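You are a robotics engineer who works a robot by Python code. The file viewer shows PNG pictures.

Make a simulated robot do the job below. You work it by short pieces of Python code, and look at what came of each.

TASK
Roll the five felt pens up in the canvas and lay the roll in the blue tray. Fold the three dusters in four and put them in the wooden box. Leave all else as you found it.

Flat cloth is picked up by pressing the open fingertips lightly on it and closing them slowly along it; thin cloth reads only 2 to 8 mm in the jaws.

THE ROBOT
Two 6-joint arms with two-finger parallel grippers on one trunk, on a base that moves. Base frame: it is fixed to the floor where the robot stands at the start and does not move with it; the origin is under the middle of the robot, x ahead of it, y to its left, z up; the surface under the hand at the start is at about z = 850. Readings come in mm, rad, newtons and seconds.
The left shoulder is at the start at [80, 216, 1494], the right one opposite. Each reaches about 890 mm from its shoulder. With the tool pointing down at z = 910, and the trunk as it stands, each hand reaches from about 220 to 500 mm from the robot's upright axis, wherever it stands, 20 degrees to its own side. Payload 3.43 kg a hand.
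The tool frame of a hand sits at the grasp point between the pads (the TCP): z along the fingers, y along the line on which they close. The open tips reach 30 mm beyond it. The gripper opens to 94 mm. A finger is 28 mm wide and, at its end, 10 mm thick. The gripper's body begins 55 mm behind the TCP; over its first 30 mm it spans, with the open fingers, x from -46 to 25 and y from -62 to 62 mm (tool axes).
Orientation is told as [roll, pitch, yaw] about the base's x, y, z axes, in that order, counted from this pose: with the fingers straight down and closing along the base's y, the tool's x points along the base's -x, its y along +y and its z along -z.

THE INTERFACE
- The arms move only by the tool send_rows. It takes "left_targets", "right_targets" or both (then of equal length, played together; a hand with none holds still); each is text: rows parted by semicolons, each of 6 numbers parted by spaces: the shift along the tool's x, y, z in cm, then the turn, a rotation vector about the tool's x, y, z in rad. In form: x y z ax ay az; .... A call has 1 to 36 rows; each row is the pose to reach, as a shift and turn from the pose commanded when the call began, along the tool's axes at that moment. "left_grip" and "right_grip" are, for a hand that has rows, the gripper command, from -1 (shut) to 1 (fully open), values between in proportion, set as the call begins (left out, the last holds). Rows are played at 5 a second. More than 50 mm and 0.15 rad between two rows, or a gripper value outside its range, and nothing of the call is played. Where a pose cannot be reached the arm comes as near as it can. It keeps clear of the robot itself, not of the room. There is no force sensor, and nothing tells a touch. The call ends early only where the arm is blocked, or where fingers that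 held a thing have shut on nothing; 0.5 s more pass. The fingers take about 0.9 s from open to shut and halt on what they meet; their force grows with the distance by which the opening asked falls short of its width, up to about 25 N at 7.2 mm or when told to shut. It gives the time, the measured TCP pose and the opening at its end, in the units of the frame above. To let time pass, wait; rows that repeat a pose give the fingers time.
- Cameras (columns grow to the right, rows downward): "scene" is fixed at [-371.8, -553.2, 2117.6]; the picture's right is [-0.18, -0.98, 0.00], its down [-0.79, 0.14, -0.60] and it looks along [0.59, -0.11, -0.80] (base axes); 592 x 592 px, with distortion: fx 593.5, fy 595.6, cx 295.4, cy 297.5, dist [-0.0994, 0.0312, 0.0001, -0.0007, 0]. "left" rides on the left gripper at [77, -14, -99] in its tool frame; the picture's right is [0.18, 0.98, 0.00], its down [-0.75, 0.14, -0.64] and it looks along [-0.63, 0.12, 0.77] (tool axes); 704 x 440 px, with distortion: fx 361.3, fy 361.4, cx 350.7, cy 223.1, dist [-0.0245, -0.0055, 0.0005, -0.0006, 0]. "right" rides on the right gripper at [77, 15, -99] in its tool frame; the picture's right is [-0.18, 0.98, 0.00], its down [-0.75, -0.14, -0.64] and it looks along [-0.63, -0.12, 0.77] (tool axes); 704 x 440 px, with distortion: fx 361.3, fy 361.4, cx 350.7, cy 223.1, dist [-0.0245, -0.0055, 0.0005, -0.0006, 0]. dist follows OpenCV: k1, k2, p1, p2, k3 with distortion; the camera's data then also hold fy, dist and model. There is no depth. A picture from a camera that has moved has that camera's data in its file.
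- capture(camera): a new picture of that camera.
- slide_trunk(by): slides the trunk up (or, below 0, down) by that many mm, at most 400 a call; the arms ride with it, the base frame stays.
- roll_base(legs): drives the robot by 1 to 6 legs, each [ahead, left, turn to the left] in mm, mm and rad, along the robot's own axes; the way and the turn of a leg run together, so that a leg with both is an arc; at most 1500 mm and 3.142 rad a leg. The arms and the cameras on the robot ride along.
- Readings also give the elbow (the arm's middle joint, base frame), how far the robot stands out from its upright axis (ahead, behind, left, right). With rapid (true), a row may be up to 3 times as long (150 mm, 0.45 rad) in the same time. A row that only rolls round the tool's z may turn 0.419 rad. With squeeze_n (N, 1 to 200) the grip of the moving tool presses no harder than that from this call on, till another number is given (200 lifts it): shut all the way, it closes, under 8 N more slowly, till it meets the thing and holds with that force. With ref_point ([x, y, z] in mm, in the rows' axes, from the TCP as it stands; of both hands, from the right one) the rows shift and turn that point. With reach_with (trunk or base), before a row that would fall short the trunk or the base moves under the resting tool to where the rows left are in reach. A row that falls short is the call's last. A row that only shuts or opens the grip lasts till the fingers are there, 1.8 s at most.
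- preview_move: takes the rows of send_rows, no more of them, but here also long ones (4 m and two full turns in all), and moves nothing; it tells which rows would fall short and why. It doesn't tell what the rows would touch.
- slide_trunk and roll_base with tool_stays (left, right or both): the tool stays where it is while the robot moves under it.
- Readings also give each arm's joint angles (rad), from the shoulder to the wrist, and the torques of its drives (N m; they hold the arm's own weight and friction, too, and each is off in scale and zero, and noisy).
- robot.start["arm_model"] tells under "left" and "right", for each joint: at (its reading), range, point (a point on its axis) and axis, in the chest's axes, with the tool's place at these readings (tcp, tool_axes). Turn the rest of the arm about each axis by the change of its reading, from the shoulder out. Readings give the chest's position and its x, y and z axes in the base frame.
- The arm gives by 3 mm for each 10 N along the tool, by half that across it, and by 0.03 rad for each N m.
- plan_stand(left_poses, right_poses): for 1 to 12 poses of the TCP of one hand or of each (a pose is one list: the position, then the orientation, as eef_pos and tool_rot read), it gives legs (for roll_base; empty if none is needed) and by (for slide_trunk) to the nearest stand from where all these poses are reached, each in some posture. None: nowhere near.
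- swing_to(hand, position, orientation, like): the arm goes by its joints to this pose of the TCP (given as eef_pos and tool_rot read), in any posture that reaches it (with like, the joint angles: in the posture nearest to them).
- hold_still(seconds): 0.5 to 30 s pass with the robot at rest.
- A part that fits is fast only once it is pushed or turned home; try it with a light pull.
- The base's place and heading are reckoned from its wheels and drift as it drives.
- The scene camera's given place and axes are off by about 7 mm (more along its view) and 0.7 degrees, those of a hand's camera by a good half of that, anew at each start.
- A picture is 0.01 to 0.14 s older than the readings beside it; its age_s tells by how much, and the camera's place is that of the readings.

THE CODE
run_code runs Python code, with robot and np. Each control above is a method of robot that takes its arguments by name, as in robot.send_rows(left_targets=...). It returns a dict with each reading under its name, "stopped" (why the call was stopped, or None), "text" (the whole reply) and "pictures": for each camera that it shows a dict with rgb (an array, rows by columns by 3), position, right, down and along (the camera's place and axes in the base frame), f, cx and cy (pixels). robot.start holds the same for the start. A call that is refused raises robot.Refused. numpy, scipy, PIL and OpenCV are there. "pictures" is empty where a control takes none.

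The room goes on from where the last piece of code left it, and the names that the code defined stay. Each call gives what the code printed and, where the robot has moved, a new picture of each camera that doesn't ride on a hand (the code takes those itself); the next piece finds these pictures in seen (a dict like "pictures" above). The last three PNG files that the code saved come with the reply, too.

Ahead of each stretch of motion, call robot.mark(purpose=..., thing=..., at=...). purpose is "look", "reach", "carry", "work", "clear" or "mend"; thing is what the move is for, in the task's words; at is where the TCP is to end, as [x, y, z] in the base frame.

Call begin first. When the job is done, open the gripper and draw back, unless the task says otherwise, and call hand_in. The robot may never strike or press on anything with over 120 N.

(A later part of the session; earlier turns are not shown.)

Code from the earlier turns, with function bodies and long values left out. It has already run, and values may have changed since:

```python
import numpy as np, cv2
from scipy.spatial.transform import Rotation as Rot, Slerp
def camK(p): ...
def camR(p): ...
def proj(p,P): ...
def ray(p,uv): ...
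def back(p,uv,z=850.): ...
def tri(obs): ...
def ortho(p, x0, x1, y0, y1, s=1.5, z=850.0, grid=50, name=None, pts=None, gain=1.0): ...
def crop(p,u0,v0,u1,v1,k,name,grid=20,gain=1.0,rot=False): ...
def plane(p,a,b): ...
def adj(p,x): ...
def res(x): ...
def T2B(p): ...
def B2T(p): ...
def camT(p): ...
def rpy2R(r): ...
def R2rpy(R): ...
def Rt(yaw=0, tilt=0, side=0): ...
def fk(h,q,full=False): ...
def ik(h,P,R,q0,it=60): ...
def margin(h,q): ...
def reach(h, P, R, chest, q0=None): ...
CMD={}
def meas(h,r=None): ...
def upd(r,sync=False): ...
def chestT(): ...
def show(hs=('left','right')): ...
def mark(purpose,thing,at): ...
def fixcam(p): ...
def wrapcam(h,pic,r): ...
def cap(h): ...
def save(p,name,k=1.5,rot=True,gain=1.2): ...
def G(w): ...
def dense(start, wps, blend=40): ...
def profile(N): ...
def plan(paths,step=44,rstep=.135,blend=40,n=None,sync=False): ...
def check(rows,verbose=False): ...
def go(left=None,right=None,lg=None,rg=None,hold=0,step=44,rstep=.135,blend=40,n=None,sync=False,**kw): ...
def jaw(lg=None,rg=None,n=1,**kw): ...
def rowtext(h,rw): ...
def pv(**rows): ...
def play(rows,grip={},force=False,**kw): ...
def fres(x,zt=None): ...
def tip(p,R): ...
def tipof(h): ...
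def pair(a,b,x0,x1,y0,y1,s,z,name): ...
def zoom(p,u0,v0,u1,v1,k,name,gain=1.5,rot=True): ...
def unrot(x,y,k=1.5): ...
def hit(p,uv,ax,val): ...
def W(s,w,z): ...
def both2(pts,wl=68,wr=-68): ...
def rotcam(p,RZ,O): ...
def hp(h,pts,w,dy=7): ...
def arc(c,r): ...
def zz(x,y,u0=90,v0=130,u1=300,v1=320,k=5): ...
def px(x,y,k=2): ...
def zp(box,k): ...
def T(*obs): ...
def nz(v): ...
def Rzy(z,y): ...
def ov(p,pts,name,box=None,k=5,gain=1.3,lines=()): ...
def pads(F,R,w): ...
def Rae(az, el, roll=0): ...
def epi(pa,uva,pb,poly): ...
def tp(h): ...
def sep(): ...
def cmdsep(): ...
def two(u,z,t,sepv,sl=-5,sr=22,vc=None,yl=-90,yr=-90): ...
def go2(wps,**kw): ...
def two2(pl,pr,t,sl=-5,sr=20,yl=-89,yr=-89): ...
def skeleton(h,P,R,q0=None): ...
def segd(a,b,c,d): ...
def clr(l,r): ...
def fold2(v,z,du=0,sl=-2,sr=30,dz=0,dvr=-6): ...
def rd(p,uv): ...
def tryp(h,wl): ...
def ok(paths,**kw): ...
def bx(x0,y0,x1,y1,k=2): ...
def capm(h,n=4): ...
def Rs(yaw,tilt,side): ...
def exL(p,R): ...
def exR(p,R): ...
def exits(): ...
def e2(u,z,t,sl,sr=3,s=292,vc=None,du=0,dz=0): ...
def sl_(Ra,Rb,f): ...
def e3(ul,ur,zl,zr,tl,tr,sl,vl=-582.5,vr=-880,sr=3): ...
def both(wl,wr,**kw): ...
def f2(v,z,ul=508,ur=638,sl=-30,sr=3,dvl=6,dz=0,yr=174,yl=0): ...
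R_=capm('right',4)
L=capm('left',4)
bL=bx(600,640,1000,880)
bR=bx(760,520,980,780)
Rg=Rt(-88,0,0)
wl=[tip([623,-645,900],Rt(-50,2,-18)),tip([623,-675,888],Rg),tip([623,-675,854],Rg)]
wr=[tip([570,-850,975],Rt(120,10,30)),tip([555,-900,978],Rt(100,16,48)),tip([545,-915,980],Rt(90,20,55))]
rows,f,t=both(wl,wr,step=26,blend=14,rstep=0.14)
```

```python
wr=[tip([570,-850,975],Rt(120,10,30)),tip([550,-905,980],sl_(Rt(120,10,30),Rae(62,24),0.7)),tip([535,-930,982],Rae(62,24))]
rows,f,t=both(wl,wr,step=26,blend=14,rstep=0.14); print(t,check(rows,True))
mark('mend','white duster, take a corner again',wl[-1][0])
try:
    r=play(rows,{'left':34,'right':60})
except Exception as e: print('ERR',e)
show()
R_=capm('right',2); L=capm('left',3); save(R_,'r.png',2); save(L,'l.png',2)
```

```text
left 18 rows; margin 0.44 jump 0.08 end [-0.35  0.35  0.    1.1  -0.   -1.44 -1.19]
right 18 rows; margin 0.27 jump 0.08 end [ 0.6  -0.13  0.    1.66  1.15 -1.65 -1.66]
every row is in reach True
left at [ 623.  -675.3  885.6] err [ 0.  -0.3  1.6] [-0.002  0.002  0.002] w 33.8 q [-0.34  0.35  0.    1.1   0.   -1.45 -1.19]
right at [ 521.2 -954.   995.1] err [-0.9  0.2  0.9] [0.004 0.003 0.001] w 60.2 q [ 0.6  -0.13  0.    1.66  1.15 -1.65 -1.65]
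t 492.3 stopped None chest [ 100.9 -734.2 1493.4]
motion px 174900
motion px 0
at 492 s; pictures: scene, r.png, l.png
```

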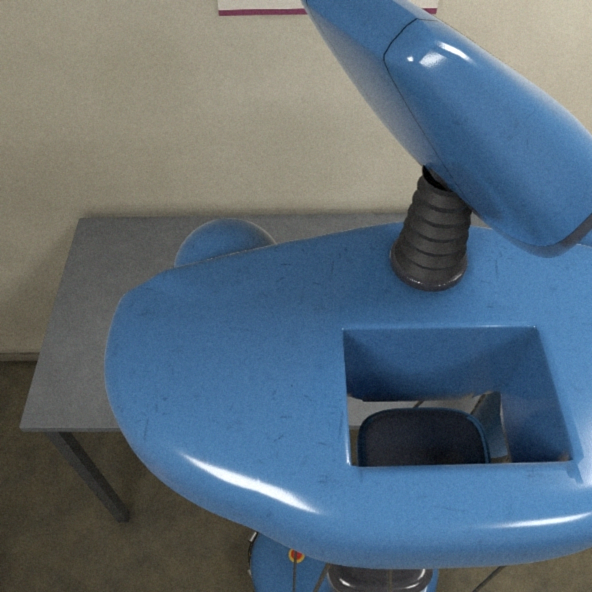

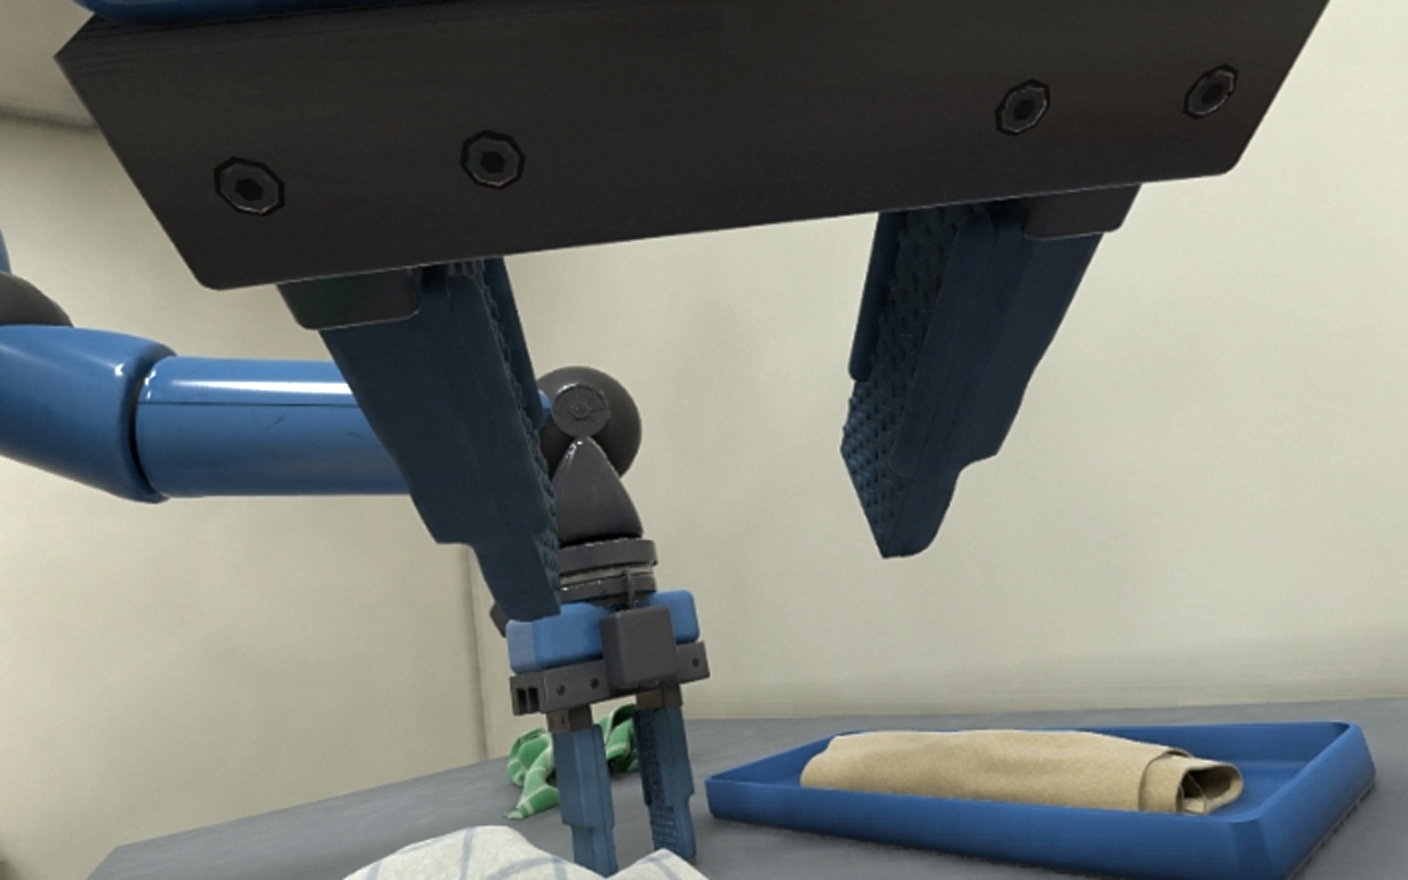

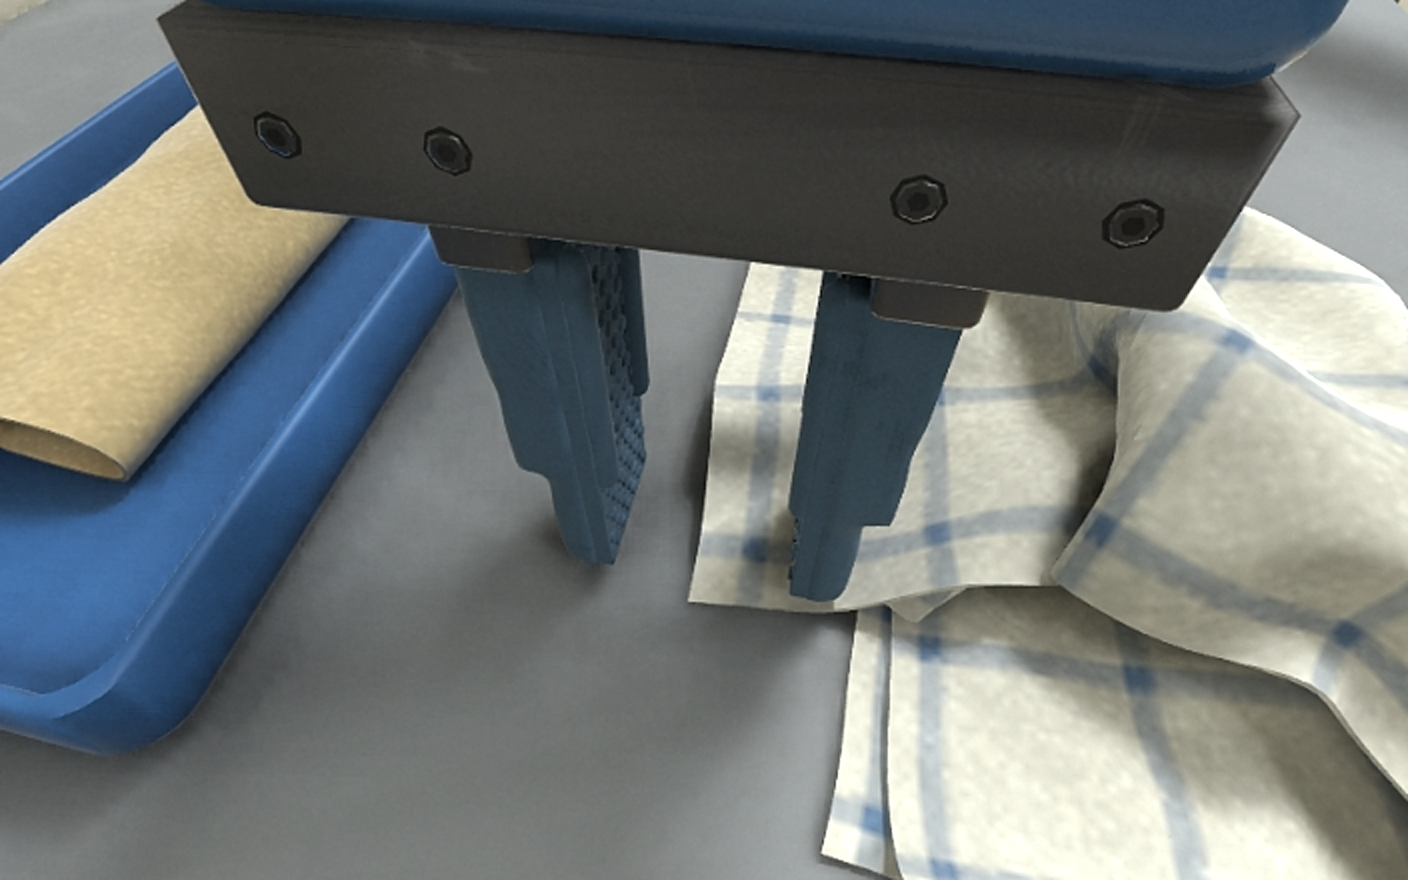

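```python
try:
    r=go(left=[tip([618,-675,853.3],Rt(-88,-4,0)),tip([608,-675,854.2],Rt(-88,-4,0))],lg=0,n=4,squeeze_n=12)
    r=jaw(lg=0,squeeze_n=12)
except Exception as e: print('ERR',e)
show()
L=capm('left',3); save(L,'l.png',2); zoom(L,*bx(560,420,900,680),6,'z.png',gain=1.4)
```

```text
left at [ 609.7 -675.3  884.7] err [-0.4 -0.3  0.6] [ 0.001 -0.004 -0.   ] w 1.9 q [-0.35  0.35  0.    1.09  0.02 -1.51 -1.2 ]
right at [ 521.7 -953.9  994.9] err [-0.4  0.3  0.7] [0.002 0.003 0.001] w 60.2 q [ 0.6  -0.13  0.    1.66  1.15 -1.65 -1.65]
t 494.3 stopped None chest [ 101.6 -734.1 1493.4]
motion px 0
at 494 s; pictures: scene, l.png, z.png
```

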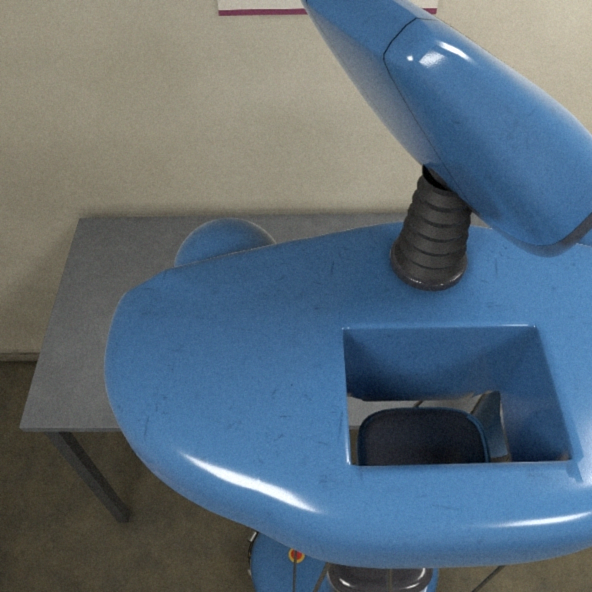

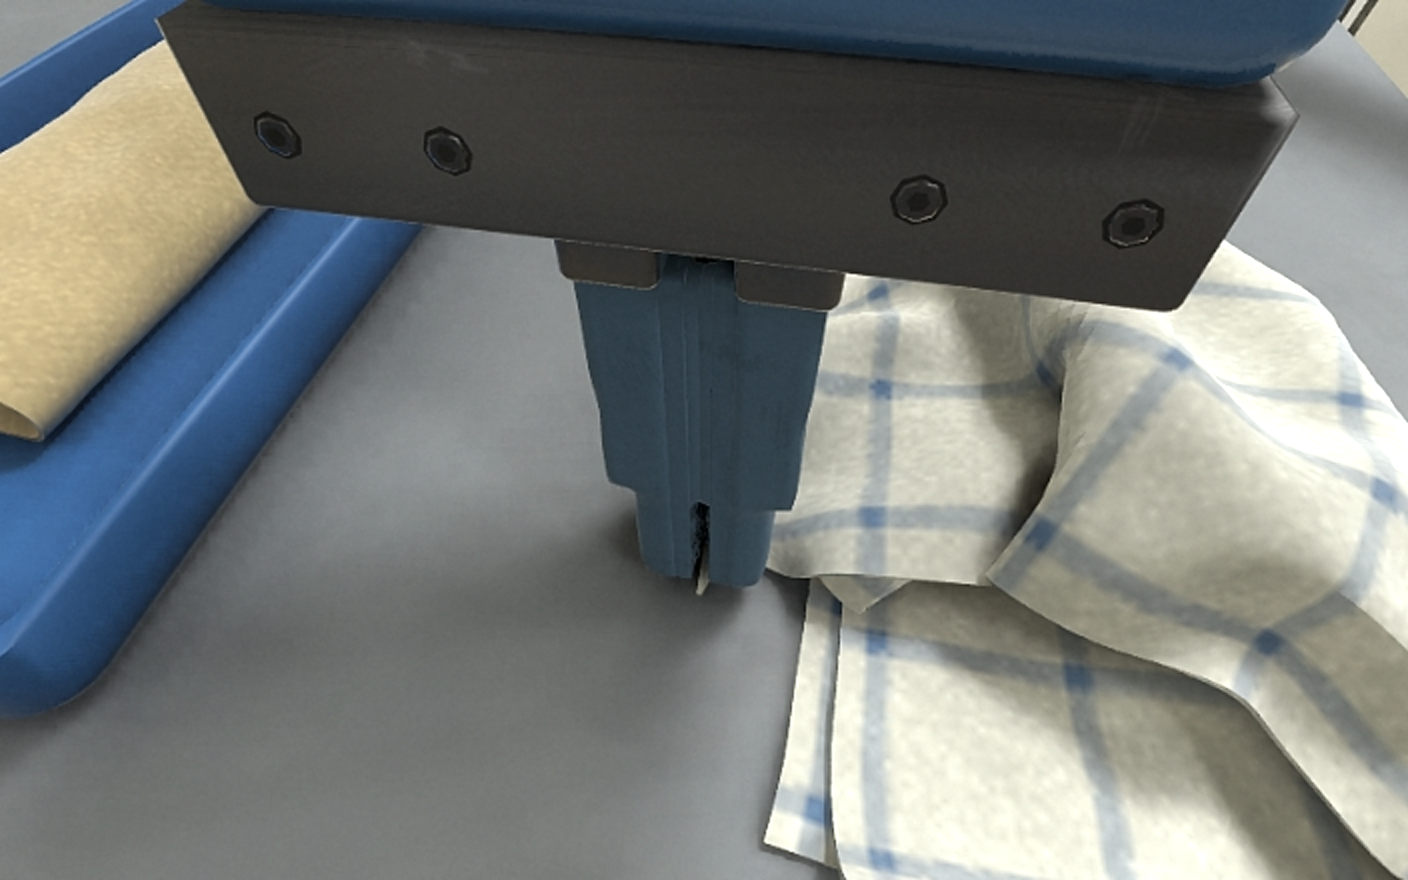

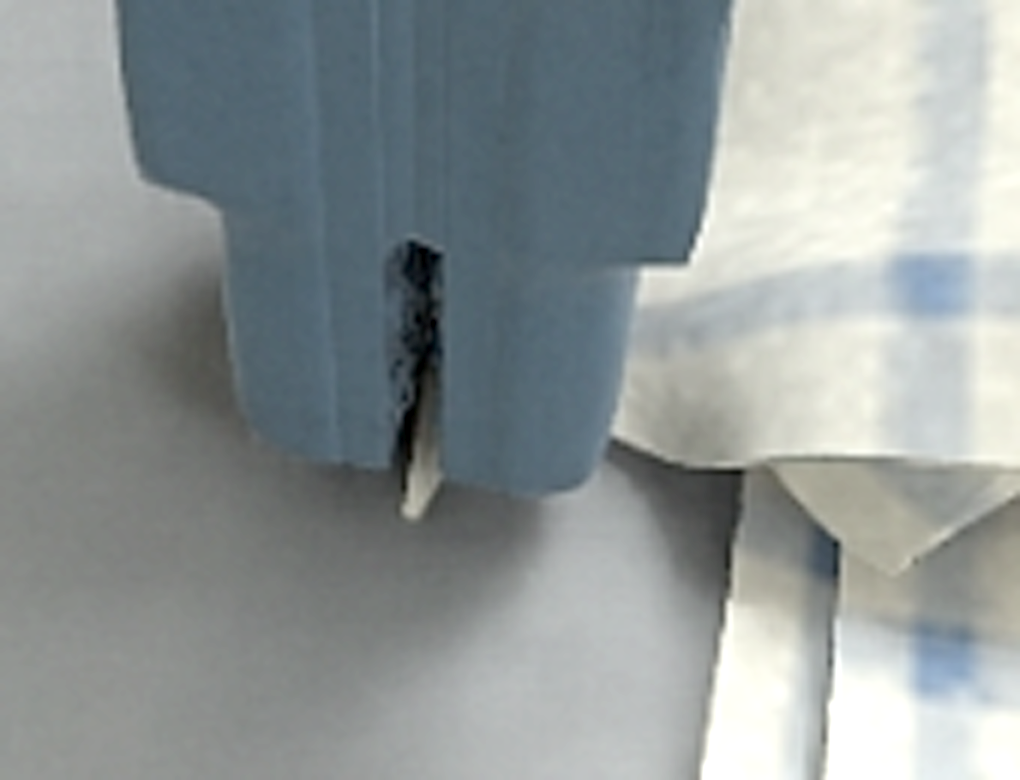

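```python
wl=[tip([600,-685,930],Rt(-92,8,0)),tip([590,-715,1080],Rt(-115,25,0)),tip([610,-745,1220],Rt(-150,46,0)),tip([630,-755,1305],Rt(-170,56,0))]
print(ok({'left':wl}))
mark('mend','white duster, lift it to hang open',wl[-1][0])
try:
    r=go(left=wl,lg=0,squeeze_n=25,step=36,blend=60)
    r=robot.hold_still(seconds=1.2); upd(r)
except Exception as e: print('ERR',e)
show()
R_=cap('right'); L=cap('left'); save(R_,'r.png',2); save(L,'l.png',2)
```

```text
(True, 'every row is in reach')
left at [ 604.6 -755.3 1321.9] err [-0.5 -0.3  0.1] [-0.001  0.     0.002] w 1.9 q [-0.76  0.38  0.    2.28 -0.62 -1.79 -2.64]
right at [ 521.9 -954.   994.8] err [-0.3  0.2  0.6] [0.002 0.004 0.003] w 60.2 q [ 0.6  -0.13  0.    1.66  1.15 -1.65 -1.65]
t 499.4 stopped None chest [ 101.7 -734.2 1493.4]
at 501 s; pictures: scene, r.png, l.png
```

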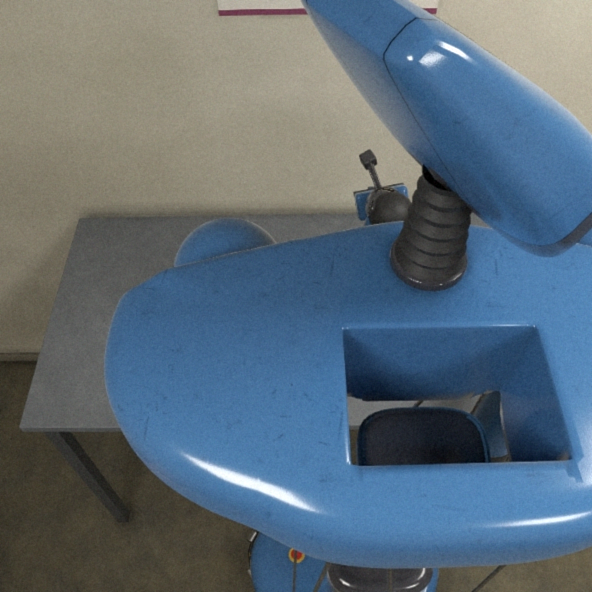

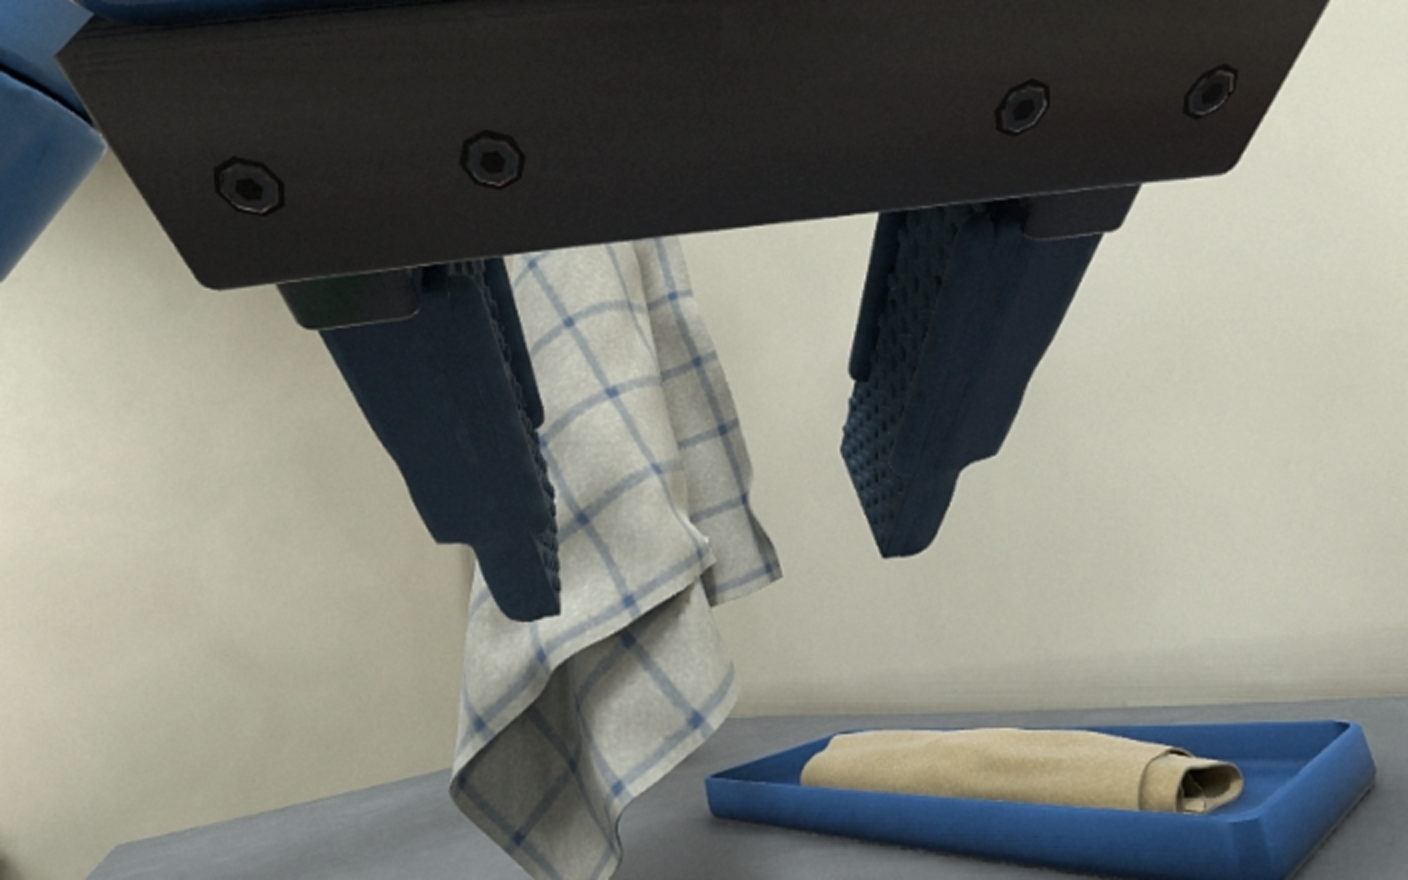

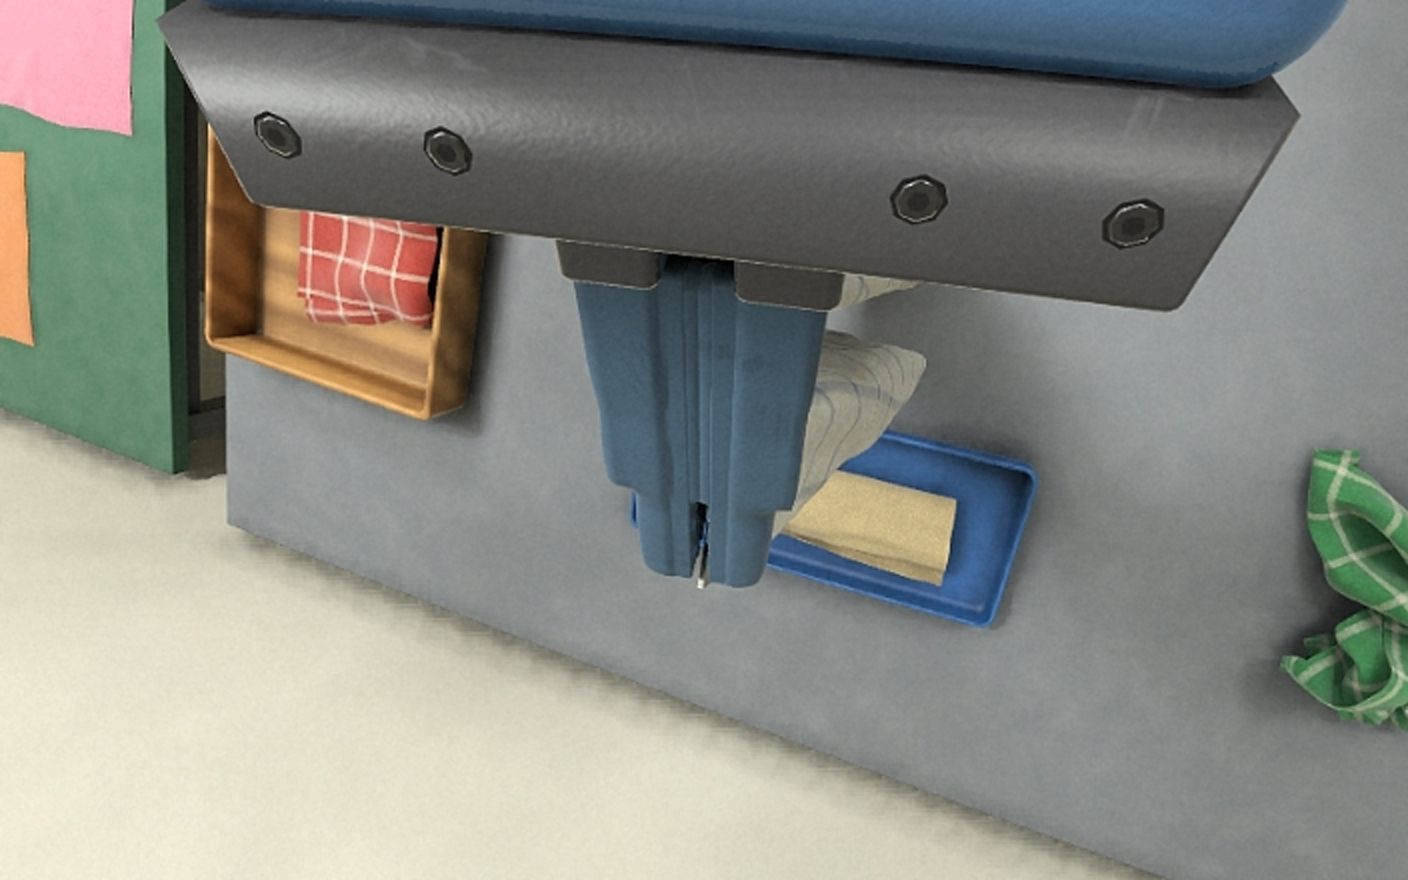

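```python
R1=capm('right',5); L1=capm('left',3)
b1=bx(520,230,840,720)
zoom(R1,*b1,4.5,'z.png',gain=1.3)
b2=bx(640,470,810,640)
zoom(R1,*b2,11,'z2.png',gain=1.3)
print(R1['position'].round())
```

```text
motion px 0
motion px 0
[  453. -1050.   961.]
at 503 s; pictures: z.png, z2.png
```

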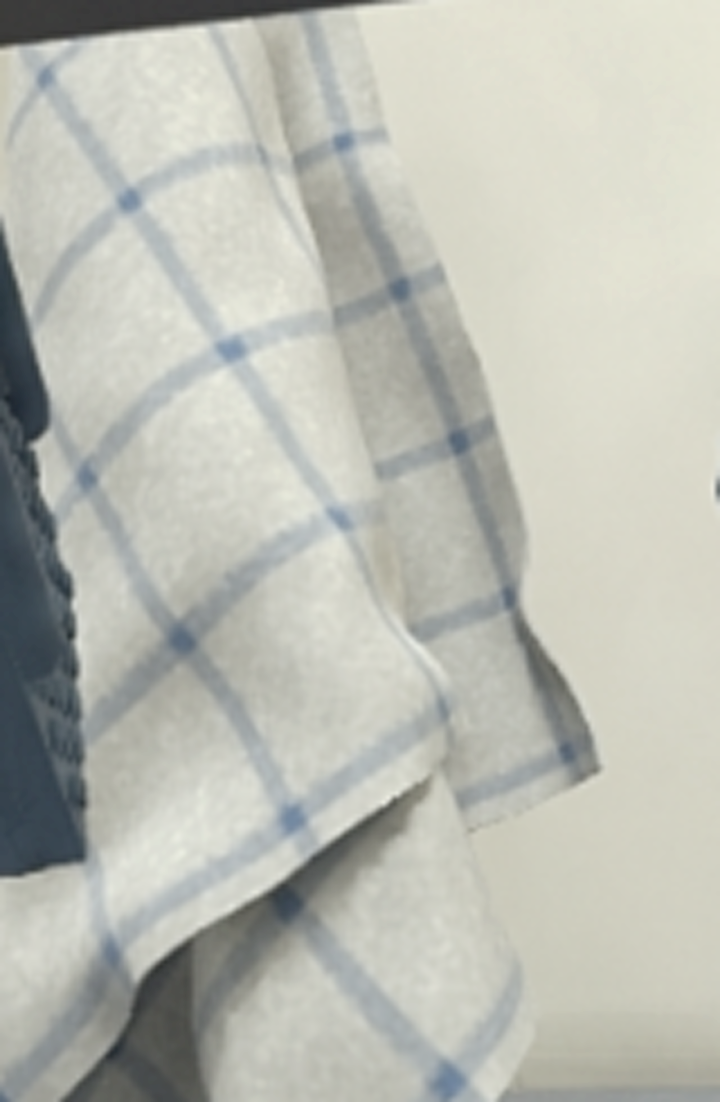

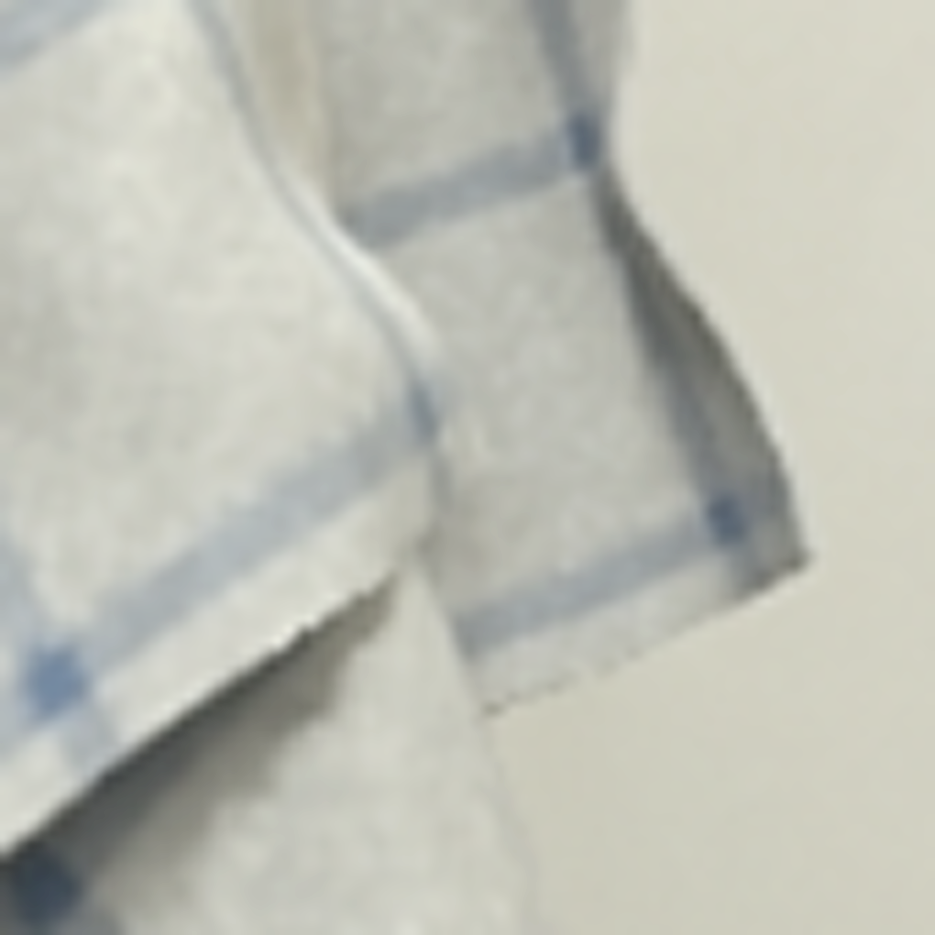

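```python
Z1=zp(b1,4.5); C=R1['position']
pts=[(342,143),(401,289),(458,441),(508,600),(568,753)]
rays=[rd(R1,Z1(*p)) for p in pts]
for r in (380,400,420,440):
    X=[C+d*r/np.hypot(d[0],d[1]) for d in rays]
    d=rd(R1,Z1(602,770))
    print(r,[round(float(np.linalg.norm(X[i]-X[i+1])),1) for i in range(4)],X[0].round(),X[-1].round(),(C+d*r/np.hypot(d[0],d[1])).round())
def Raz(az,R): return Rot.from_euler('z',az,degrees=True).as_matrix()@R
for az,P,yaw in [(-55,[600,-800,1305],-168),(-60,[590,-810,1305],-165),(-70,[570,-820,1305],-160),(-80,[560,-830,1305],-150)]:
    w=tip(P,Raz(az,Rt(yaw,56,0))); rows=plan({'left':[w]}); print(az,check(rows,True),pv(**rows)[:150])
```

```text
380 [42.8, 41.8, 40.7, 38.1] [ 667. -737. 1149.] [ 689. -753.  988.] [ 694. -757.  982.]
400 [45.1, 44.0, 42.8, 40.1] [ 679. -720. 1159.] [ 701. -737.  989.] [ 707. -742.  984.]
420 [47.3, 46.2, 45.0, 42.1] [ 690. -704. 1168.] [ 714. -721.  990.] [ 720. -726.  985.]
440 [49.6, 48.4, 47.1, 44.1] [ 701. -687. 1178.] [ 726. -706.  992.] [ 732. -711.  986.]
UNREACHABLE left 5 [ 591. -773. 1322.] [-0.49  0.33  0.    2.39  0.17 -1.75 -3.  ] 4.9
left 9 rows; margin 0.0 jump 0.15 end [-0.49  0.33  0.    2.39  0.17 -1.75 -3.  ]
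-55 False left hand would fall short: row 7, 8, 9 (row 7: joint 6 at its end (1 is at the shoulder); short by 3.0 mm and 0.122 rad; another posture of the arm r
UNREACHABLE left 5 [ 585. -779. 1322.] [-0.48  0.33  0.    2.39  0.23 -1.76 -3.  ] 2.9
left 9 rows; margin 0.0 jump 0.16 end [-0.48  0.33  0.    2.39  0.23 -1.76 -3.  ]
-60 False left hand would fall short: row 7, 8, 9 (row 7: joint 6 at its end (1 is at the shoulder); short by 4.0 mm and 0.122 rad; another posture of the arm r
UNREACHABLE left 6 [ 572. -786. 1322.] [-0.44  0.34  0.    2.38  0.4  -1.8  -3.  ] 5.4
left 10 rows; margin 0.0 jump 0.16 end [-0.44  0.34  0.    2.38  0.4  -1.8  -3.  ]
-70 False left hand would fall short: row 8, 9, 10 (row 8: joint 6 at its end (1 is at the shoulder); short by 6.0 mm and 0.14 rad; another posture of the arm r
UNREACHABLE left 8 [ 562. -799. 1322.] [-0.37  0.39  0.    2.29  0.7  -1.85 -3.  ] 3.3
left 11 rows; margin 0.0 jump 0.16 end [-0.37  0.39  0.    2.29  0.7  -1.85 -3.  ]
-80 False left hand would fall short: row 10, 11 (row 10: joint 6 at its end (1 is at the shoulder); short by 5.0 mm and 0.105 rad; another posture of the arm r
at 503 s; pictures: scene
```

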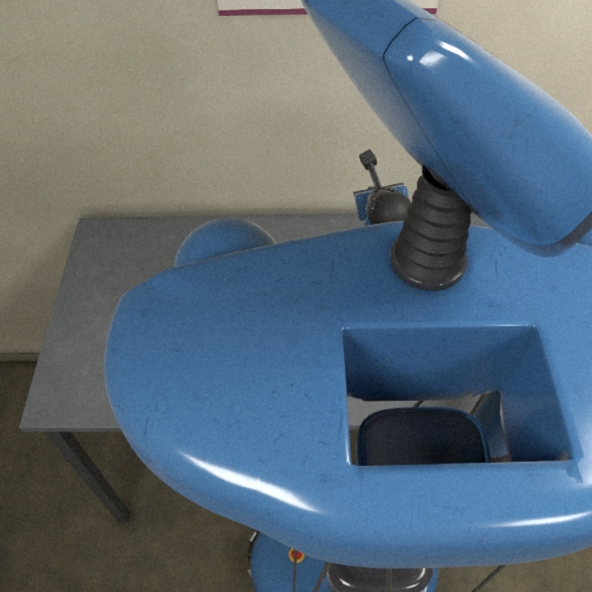

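```python
for az,P,yaw in [(-72,[600,-790,1305],-147),(-72,[600,-790,1305],-142),(-65,[600,-790,1305],-148)]:
    w=tip(P,Raz(az,Rt(yaw,56,0))); rows=plan({'left':[w]},rstep=0.11); c=check(rows,True); t=pv(**rows); print(az,c,t[:150])
    if c and 'short' not in t: break
mark('work','white duster, turn its corner to the other hand',w[0])
try:
    r=play(rows,{})
    r=robot.hold_still(seconds=1.2); upd(r)
except Exception as e: print('ERR',e)
show()
R_=cap('right'); L=cap('left'); save(R_,'r.png',2); save(L,'l.png',2)
```

```text
UNREACHABLE left 11 [ 592. -766. 1322.] [-0.24  0.42  0.    2.21  0.83 -1.85 -3.  ] 2.7
left 12 rows; margin 0.0 jump 0.14 end [-0.24  0.42  0.    2.21  0.83 -1.85 -3.  ]
-72 False every row is in reach
left 11 rows; margin 0.07 jump 0.16 end [-0.24  0.42  0.    2.21  0.83 -1.85 -2.93]
-72 True every row is in reach
left at [ 591.6 -766.3 1322. ] err [-0.7  0.1  0.2] [ 0.001 -0.003  0.001] w 1.9 q [-0.24  0.42  0.    2.22  0.82 -1.85 -2.93]
right at [ 521.8 -953.9  994.8] err [-0.3  0.3  0.6] [0.002 0.004 0.003] w 60.2 q [ 0.6  -0.13  0.    1.66  1.15 -1.65 -1.65]
t 506.8 stopped None chest [ 101.8 -734.1 1493.4]
at 507 s; pictures: scene, r.png, l.png
```

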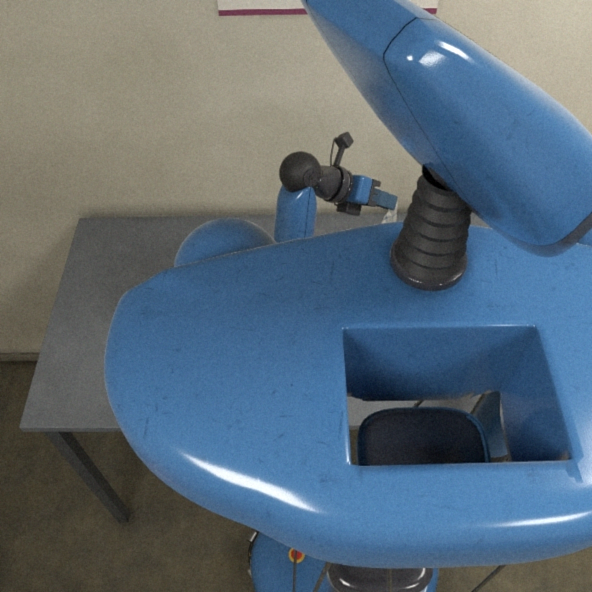

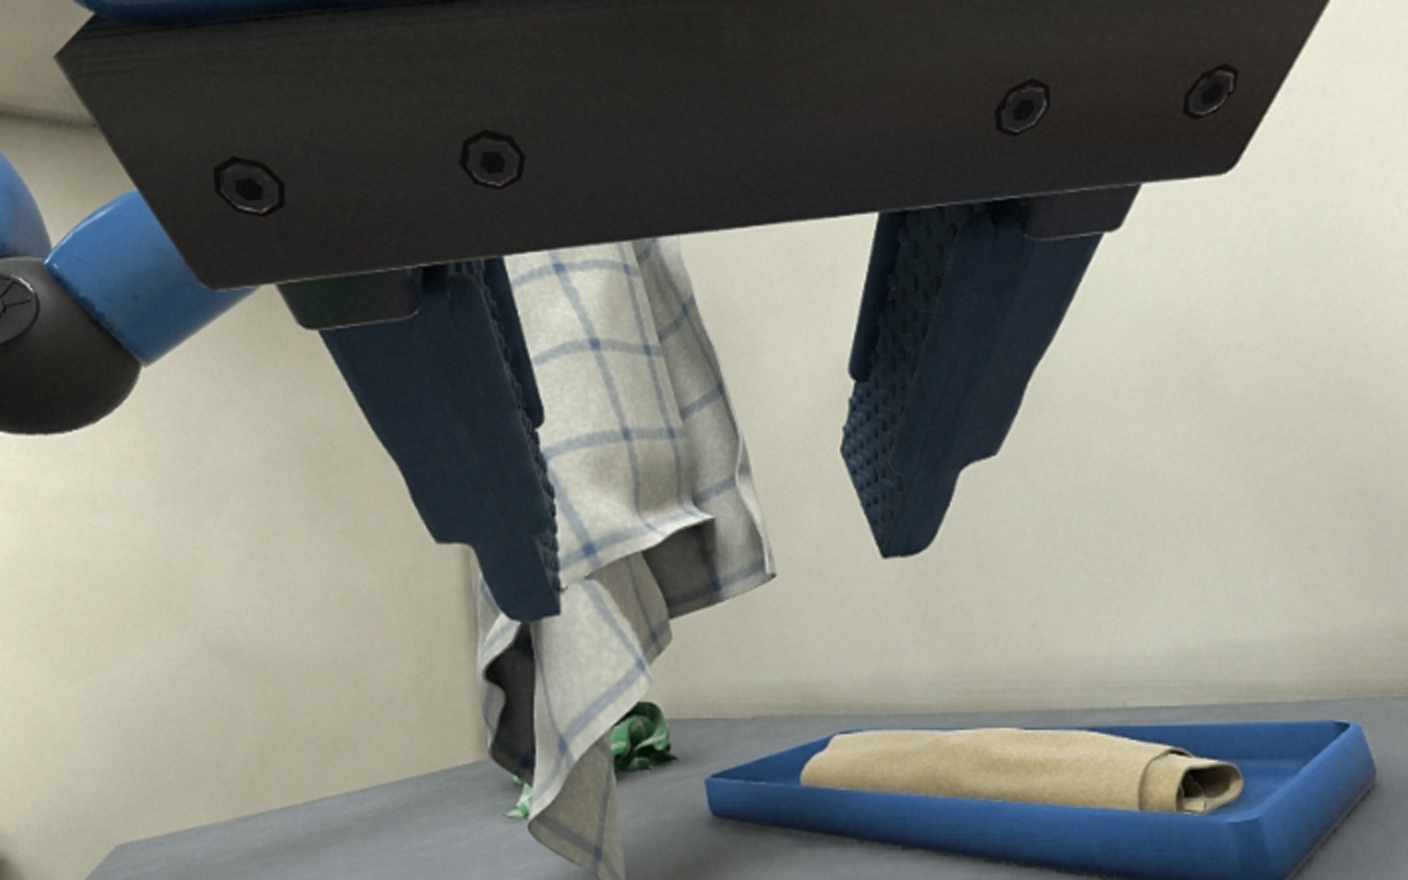

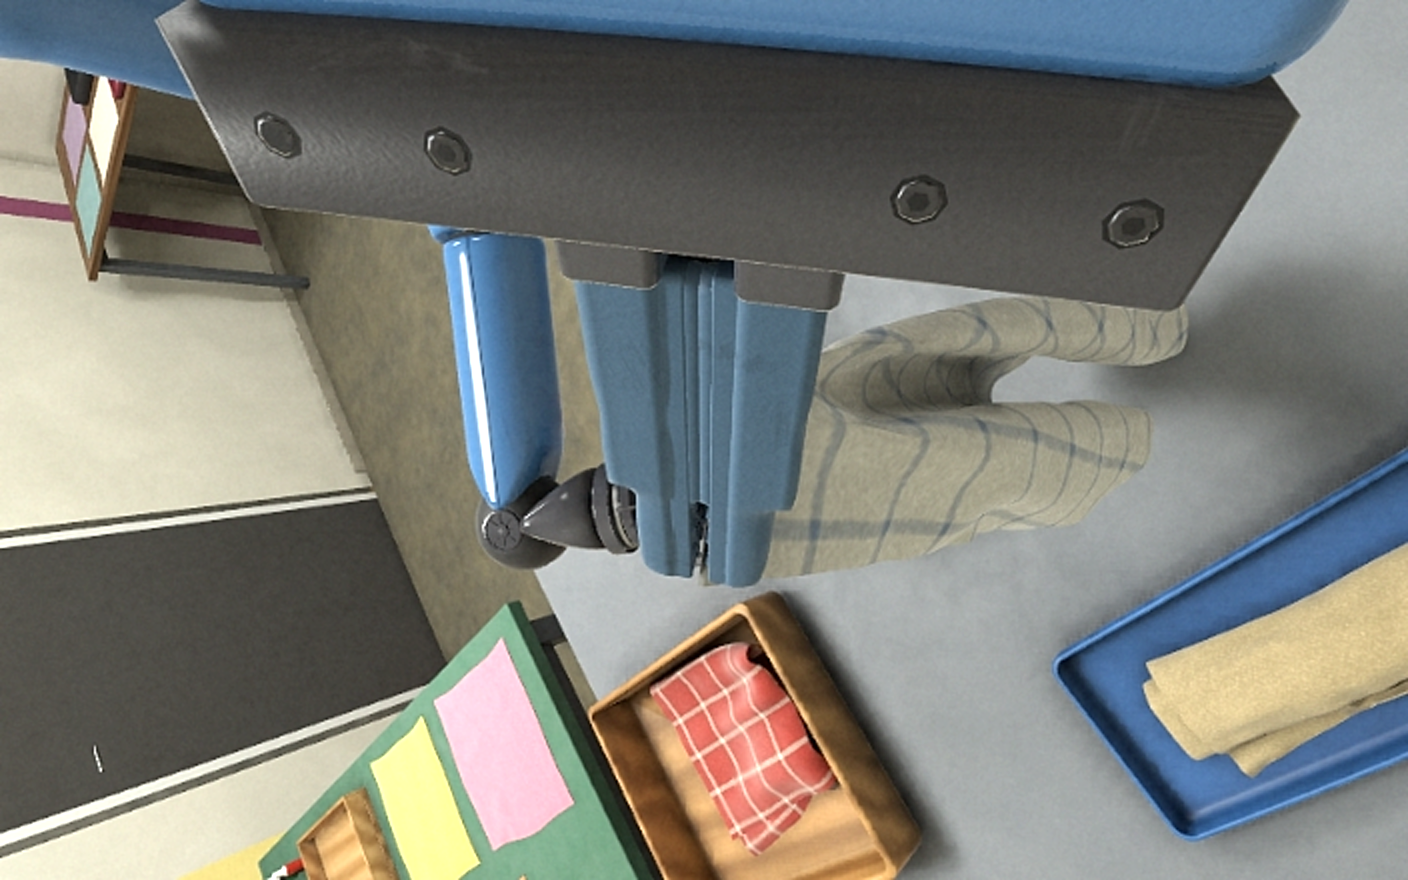

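```python
R1=capm('right',5); L1=capm('left',3)
b1=bx(540,300,820,680)
zoom(R1,*b1,6,'z.png',gain=1.3)
bl=bx(760,280,1210,600)
zoom(L1,*bl,5,'z2.png',gain=1.2)
```

```text
motion px 0
motion px 0
at 507 s; pictures: z.png, z2.png
```

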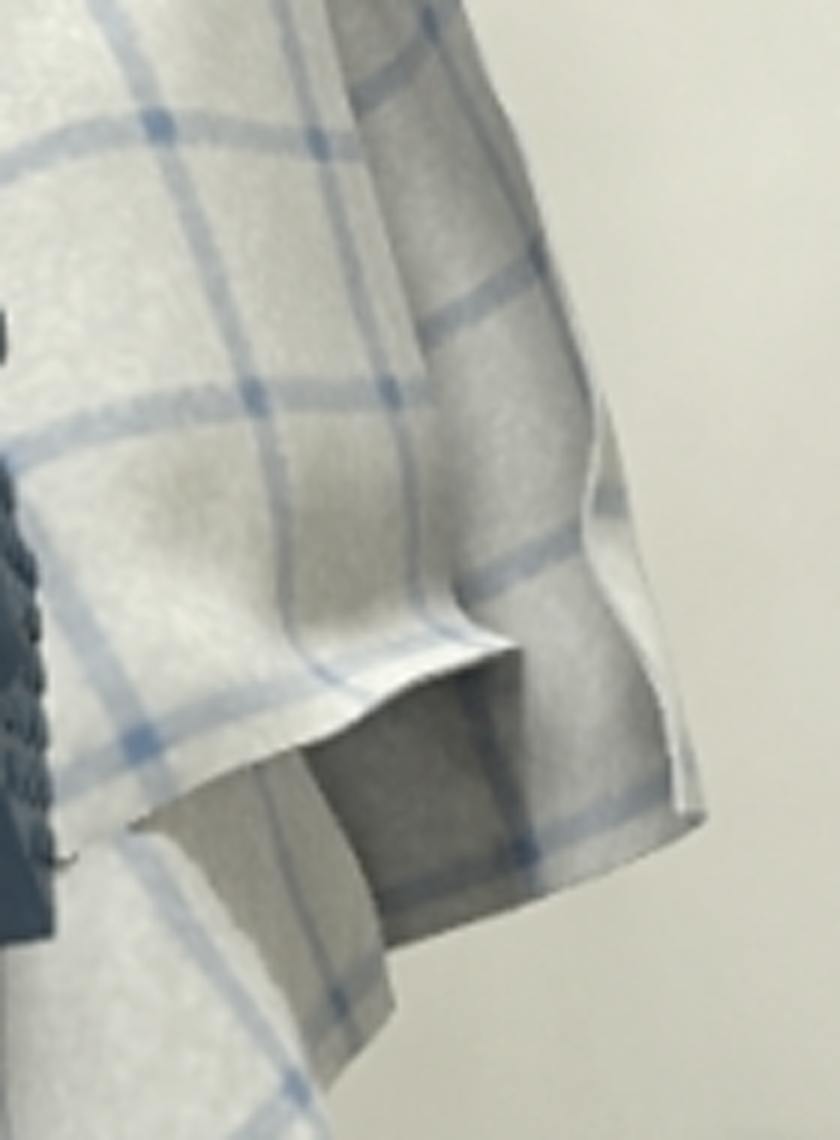

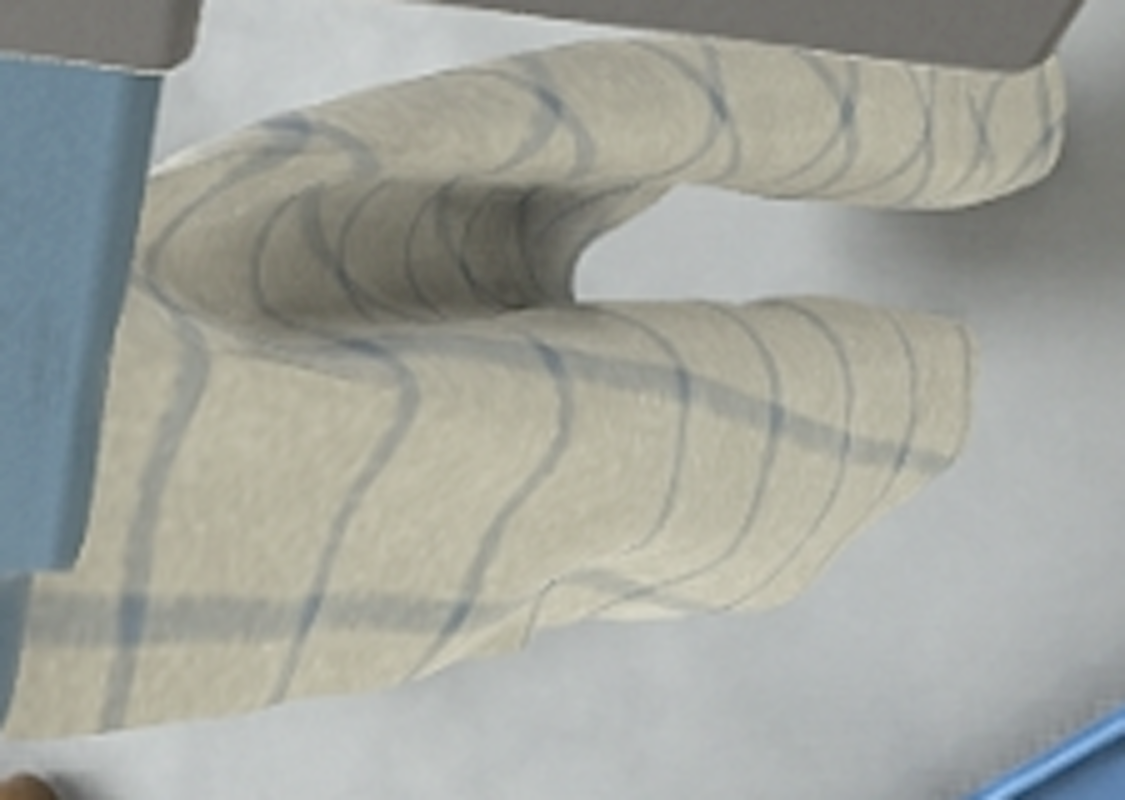

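```python
Z1=zp(b1,6); C=R1['position']
pts=[(430,20),(538,258),(610,500),(680,775)]
rays=[rd(R1,Z1(*p)) for p in pts]
for r in (290,305,320,335):
    X=[C+d*r/np.hypot(d[0],d[1]) for d in rays]
    d=rd(R1,Z1(680,812))
    print(r,[round(float(np.linalg.norm(X[i]-X[i+1])),1) for i in range(3)],(C+d*r/np.hypot(d[0],d[1])).round())
d=rd(R1,Z1(680,812)); Cn=C+d*308/np.hypot(d[0],d[1])
Rg=Rae(66,22)
w=tip(Cn-55*Rg[:,2],Rg)
print(ok({'right':[w]}))
mark('reach','white duster, second corner',w[0])
try:
    r=go(right=[w],rg=32,step=30)
except Exception as e: print('ERR',e)
show()
R2=cap('right'); save(R2,'r.png',2)
```

```text
290 [39.9, 36.2, 38.1] [ 631. -822.  980.]
305 [42.0, 38.1, 40.1] [ 640. -810.  980.]
320 [44.0, 40.0, 42.1] [ 649. -798.  981.]
335 [46.1, 41.8, 44.1] [ 658. -786.  982.]
(True, 'every row is in reach')
left at [ 591.8 -766.3 1321.9] err [-0.5  0.   0.1] [ 0.001 -0.003  0.001] w 1.9 q [-0.24  0.42  0.    2.22  0.82 -1.85 -2.93]
right at [ 610.2 -878.8 1012.9] err [0.4 0.6 0.4] [-0.001  0.008 -0.001] w 32.1 q [ 0.29  0.03  0.    1.52  1.18 -1.44 -1.53]
t 508.9 stopped None chest [ 102.  -734.1 1493.4]
at 509 s; pictures: scene, r.png
```

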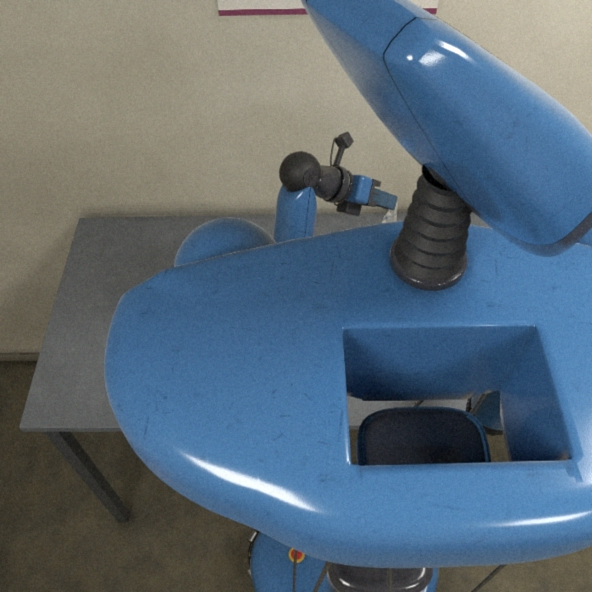

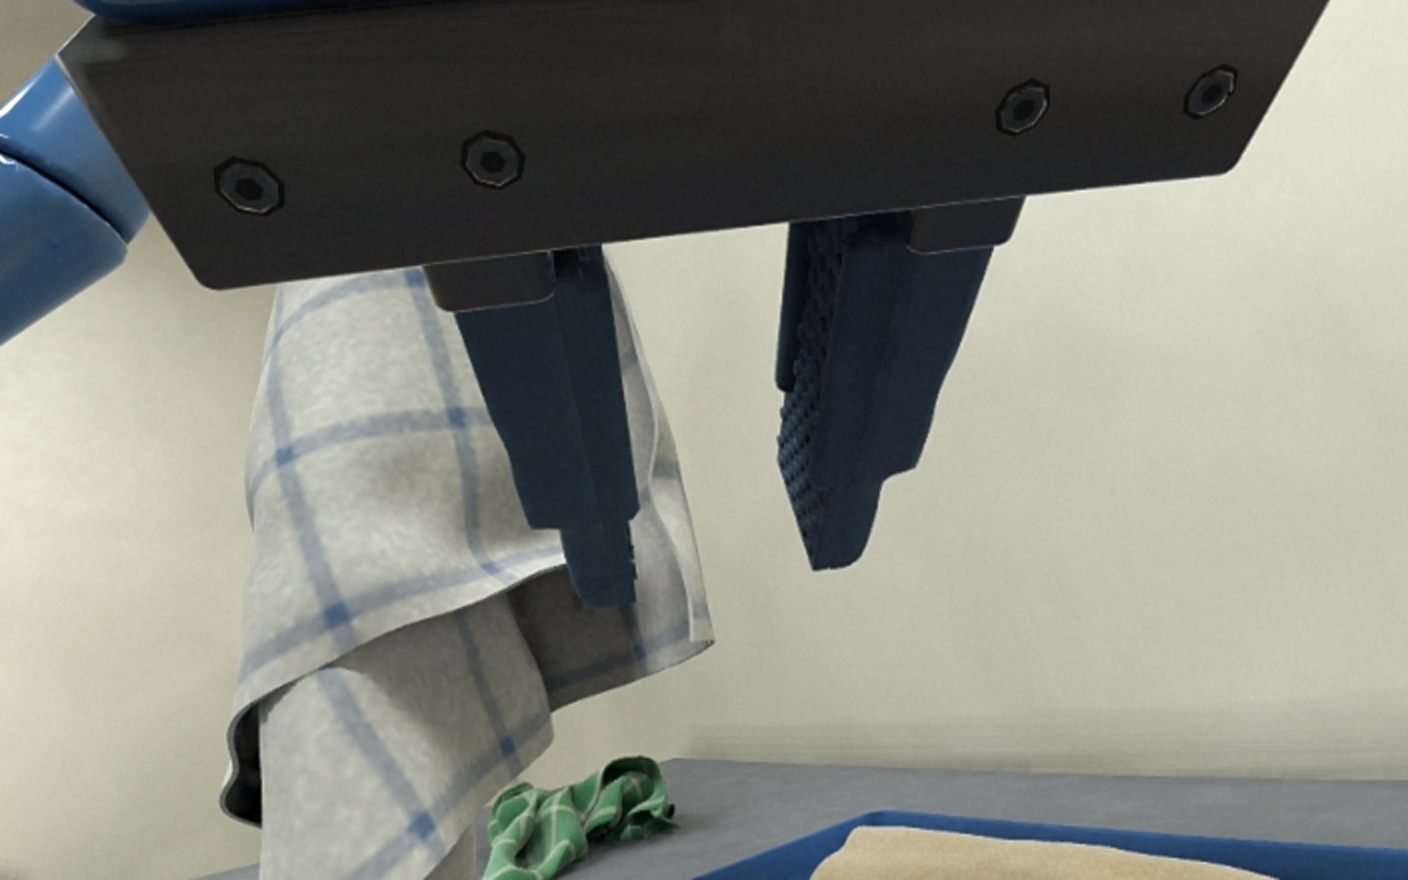

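```python
R2=capm('right',5); L2=capm('left',3)
b3=bx(540,330,760,720)
zoom(R2,*b3,6,'z.png',gain=1.3)
Z3=zp(b3,6)
for nm,a,b in [('corner',(680,812),(692,640)),('bend',(705,818),(714,642)),('edge kink',(588,530),(648,485)),('s2 x9',(524,855),(640,655)),('FL s2 x8',(255,397),(458,417)),('FL s3',(141,743),(338,616)),('FL s2 x9',(322,675),(490,570)),('bulge',(338,1000),(508,747))]:
    print(nm,T((R1,Z1(*a)),(R2,px(*b))))
```

```text
motion px 0
motion px 0
corner (array([ 627.3, -826.1,  979.6]), array([0.4, 0.4]))
bend (array([ 636.7, -819.2,  978.6]), array([0.1, 0.1]))
edge kink (array([ 624.3, -822. , 1018.1]), array([0.1, 0.1]))
s2 x9 (array([ 634.9, -777.6,  979.6]), array([0.1, 0.1]))
FL s2 x8 (array([ 582.1, -813.1, 1039.5]), array([0., 0.]))
FL s3 (array([ 554.8, -825. ,  994.7]), array([0.1, 0.1]))
FL s2 x9 (array([ 586.8, -811.1, 1003. ]), array([0.1, 0.1]))
bulge (array([ 590.9, -795.1,  963.7]), array([0.1, 0.1]))
at 509 s; pictures: z.png
```

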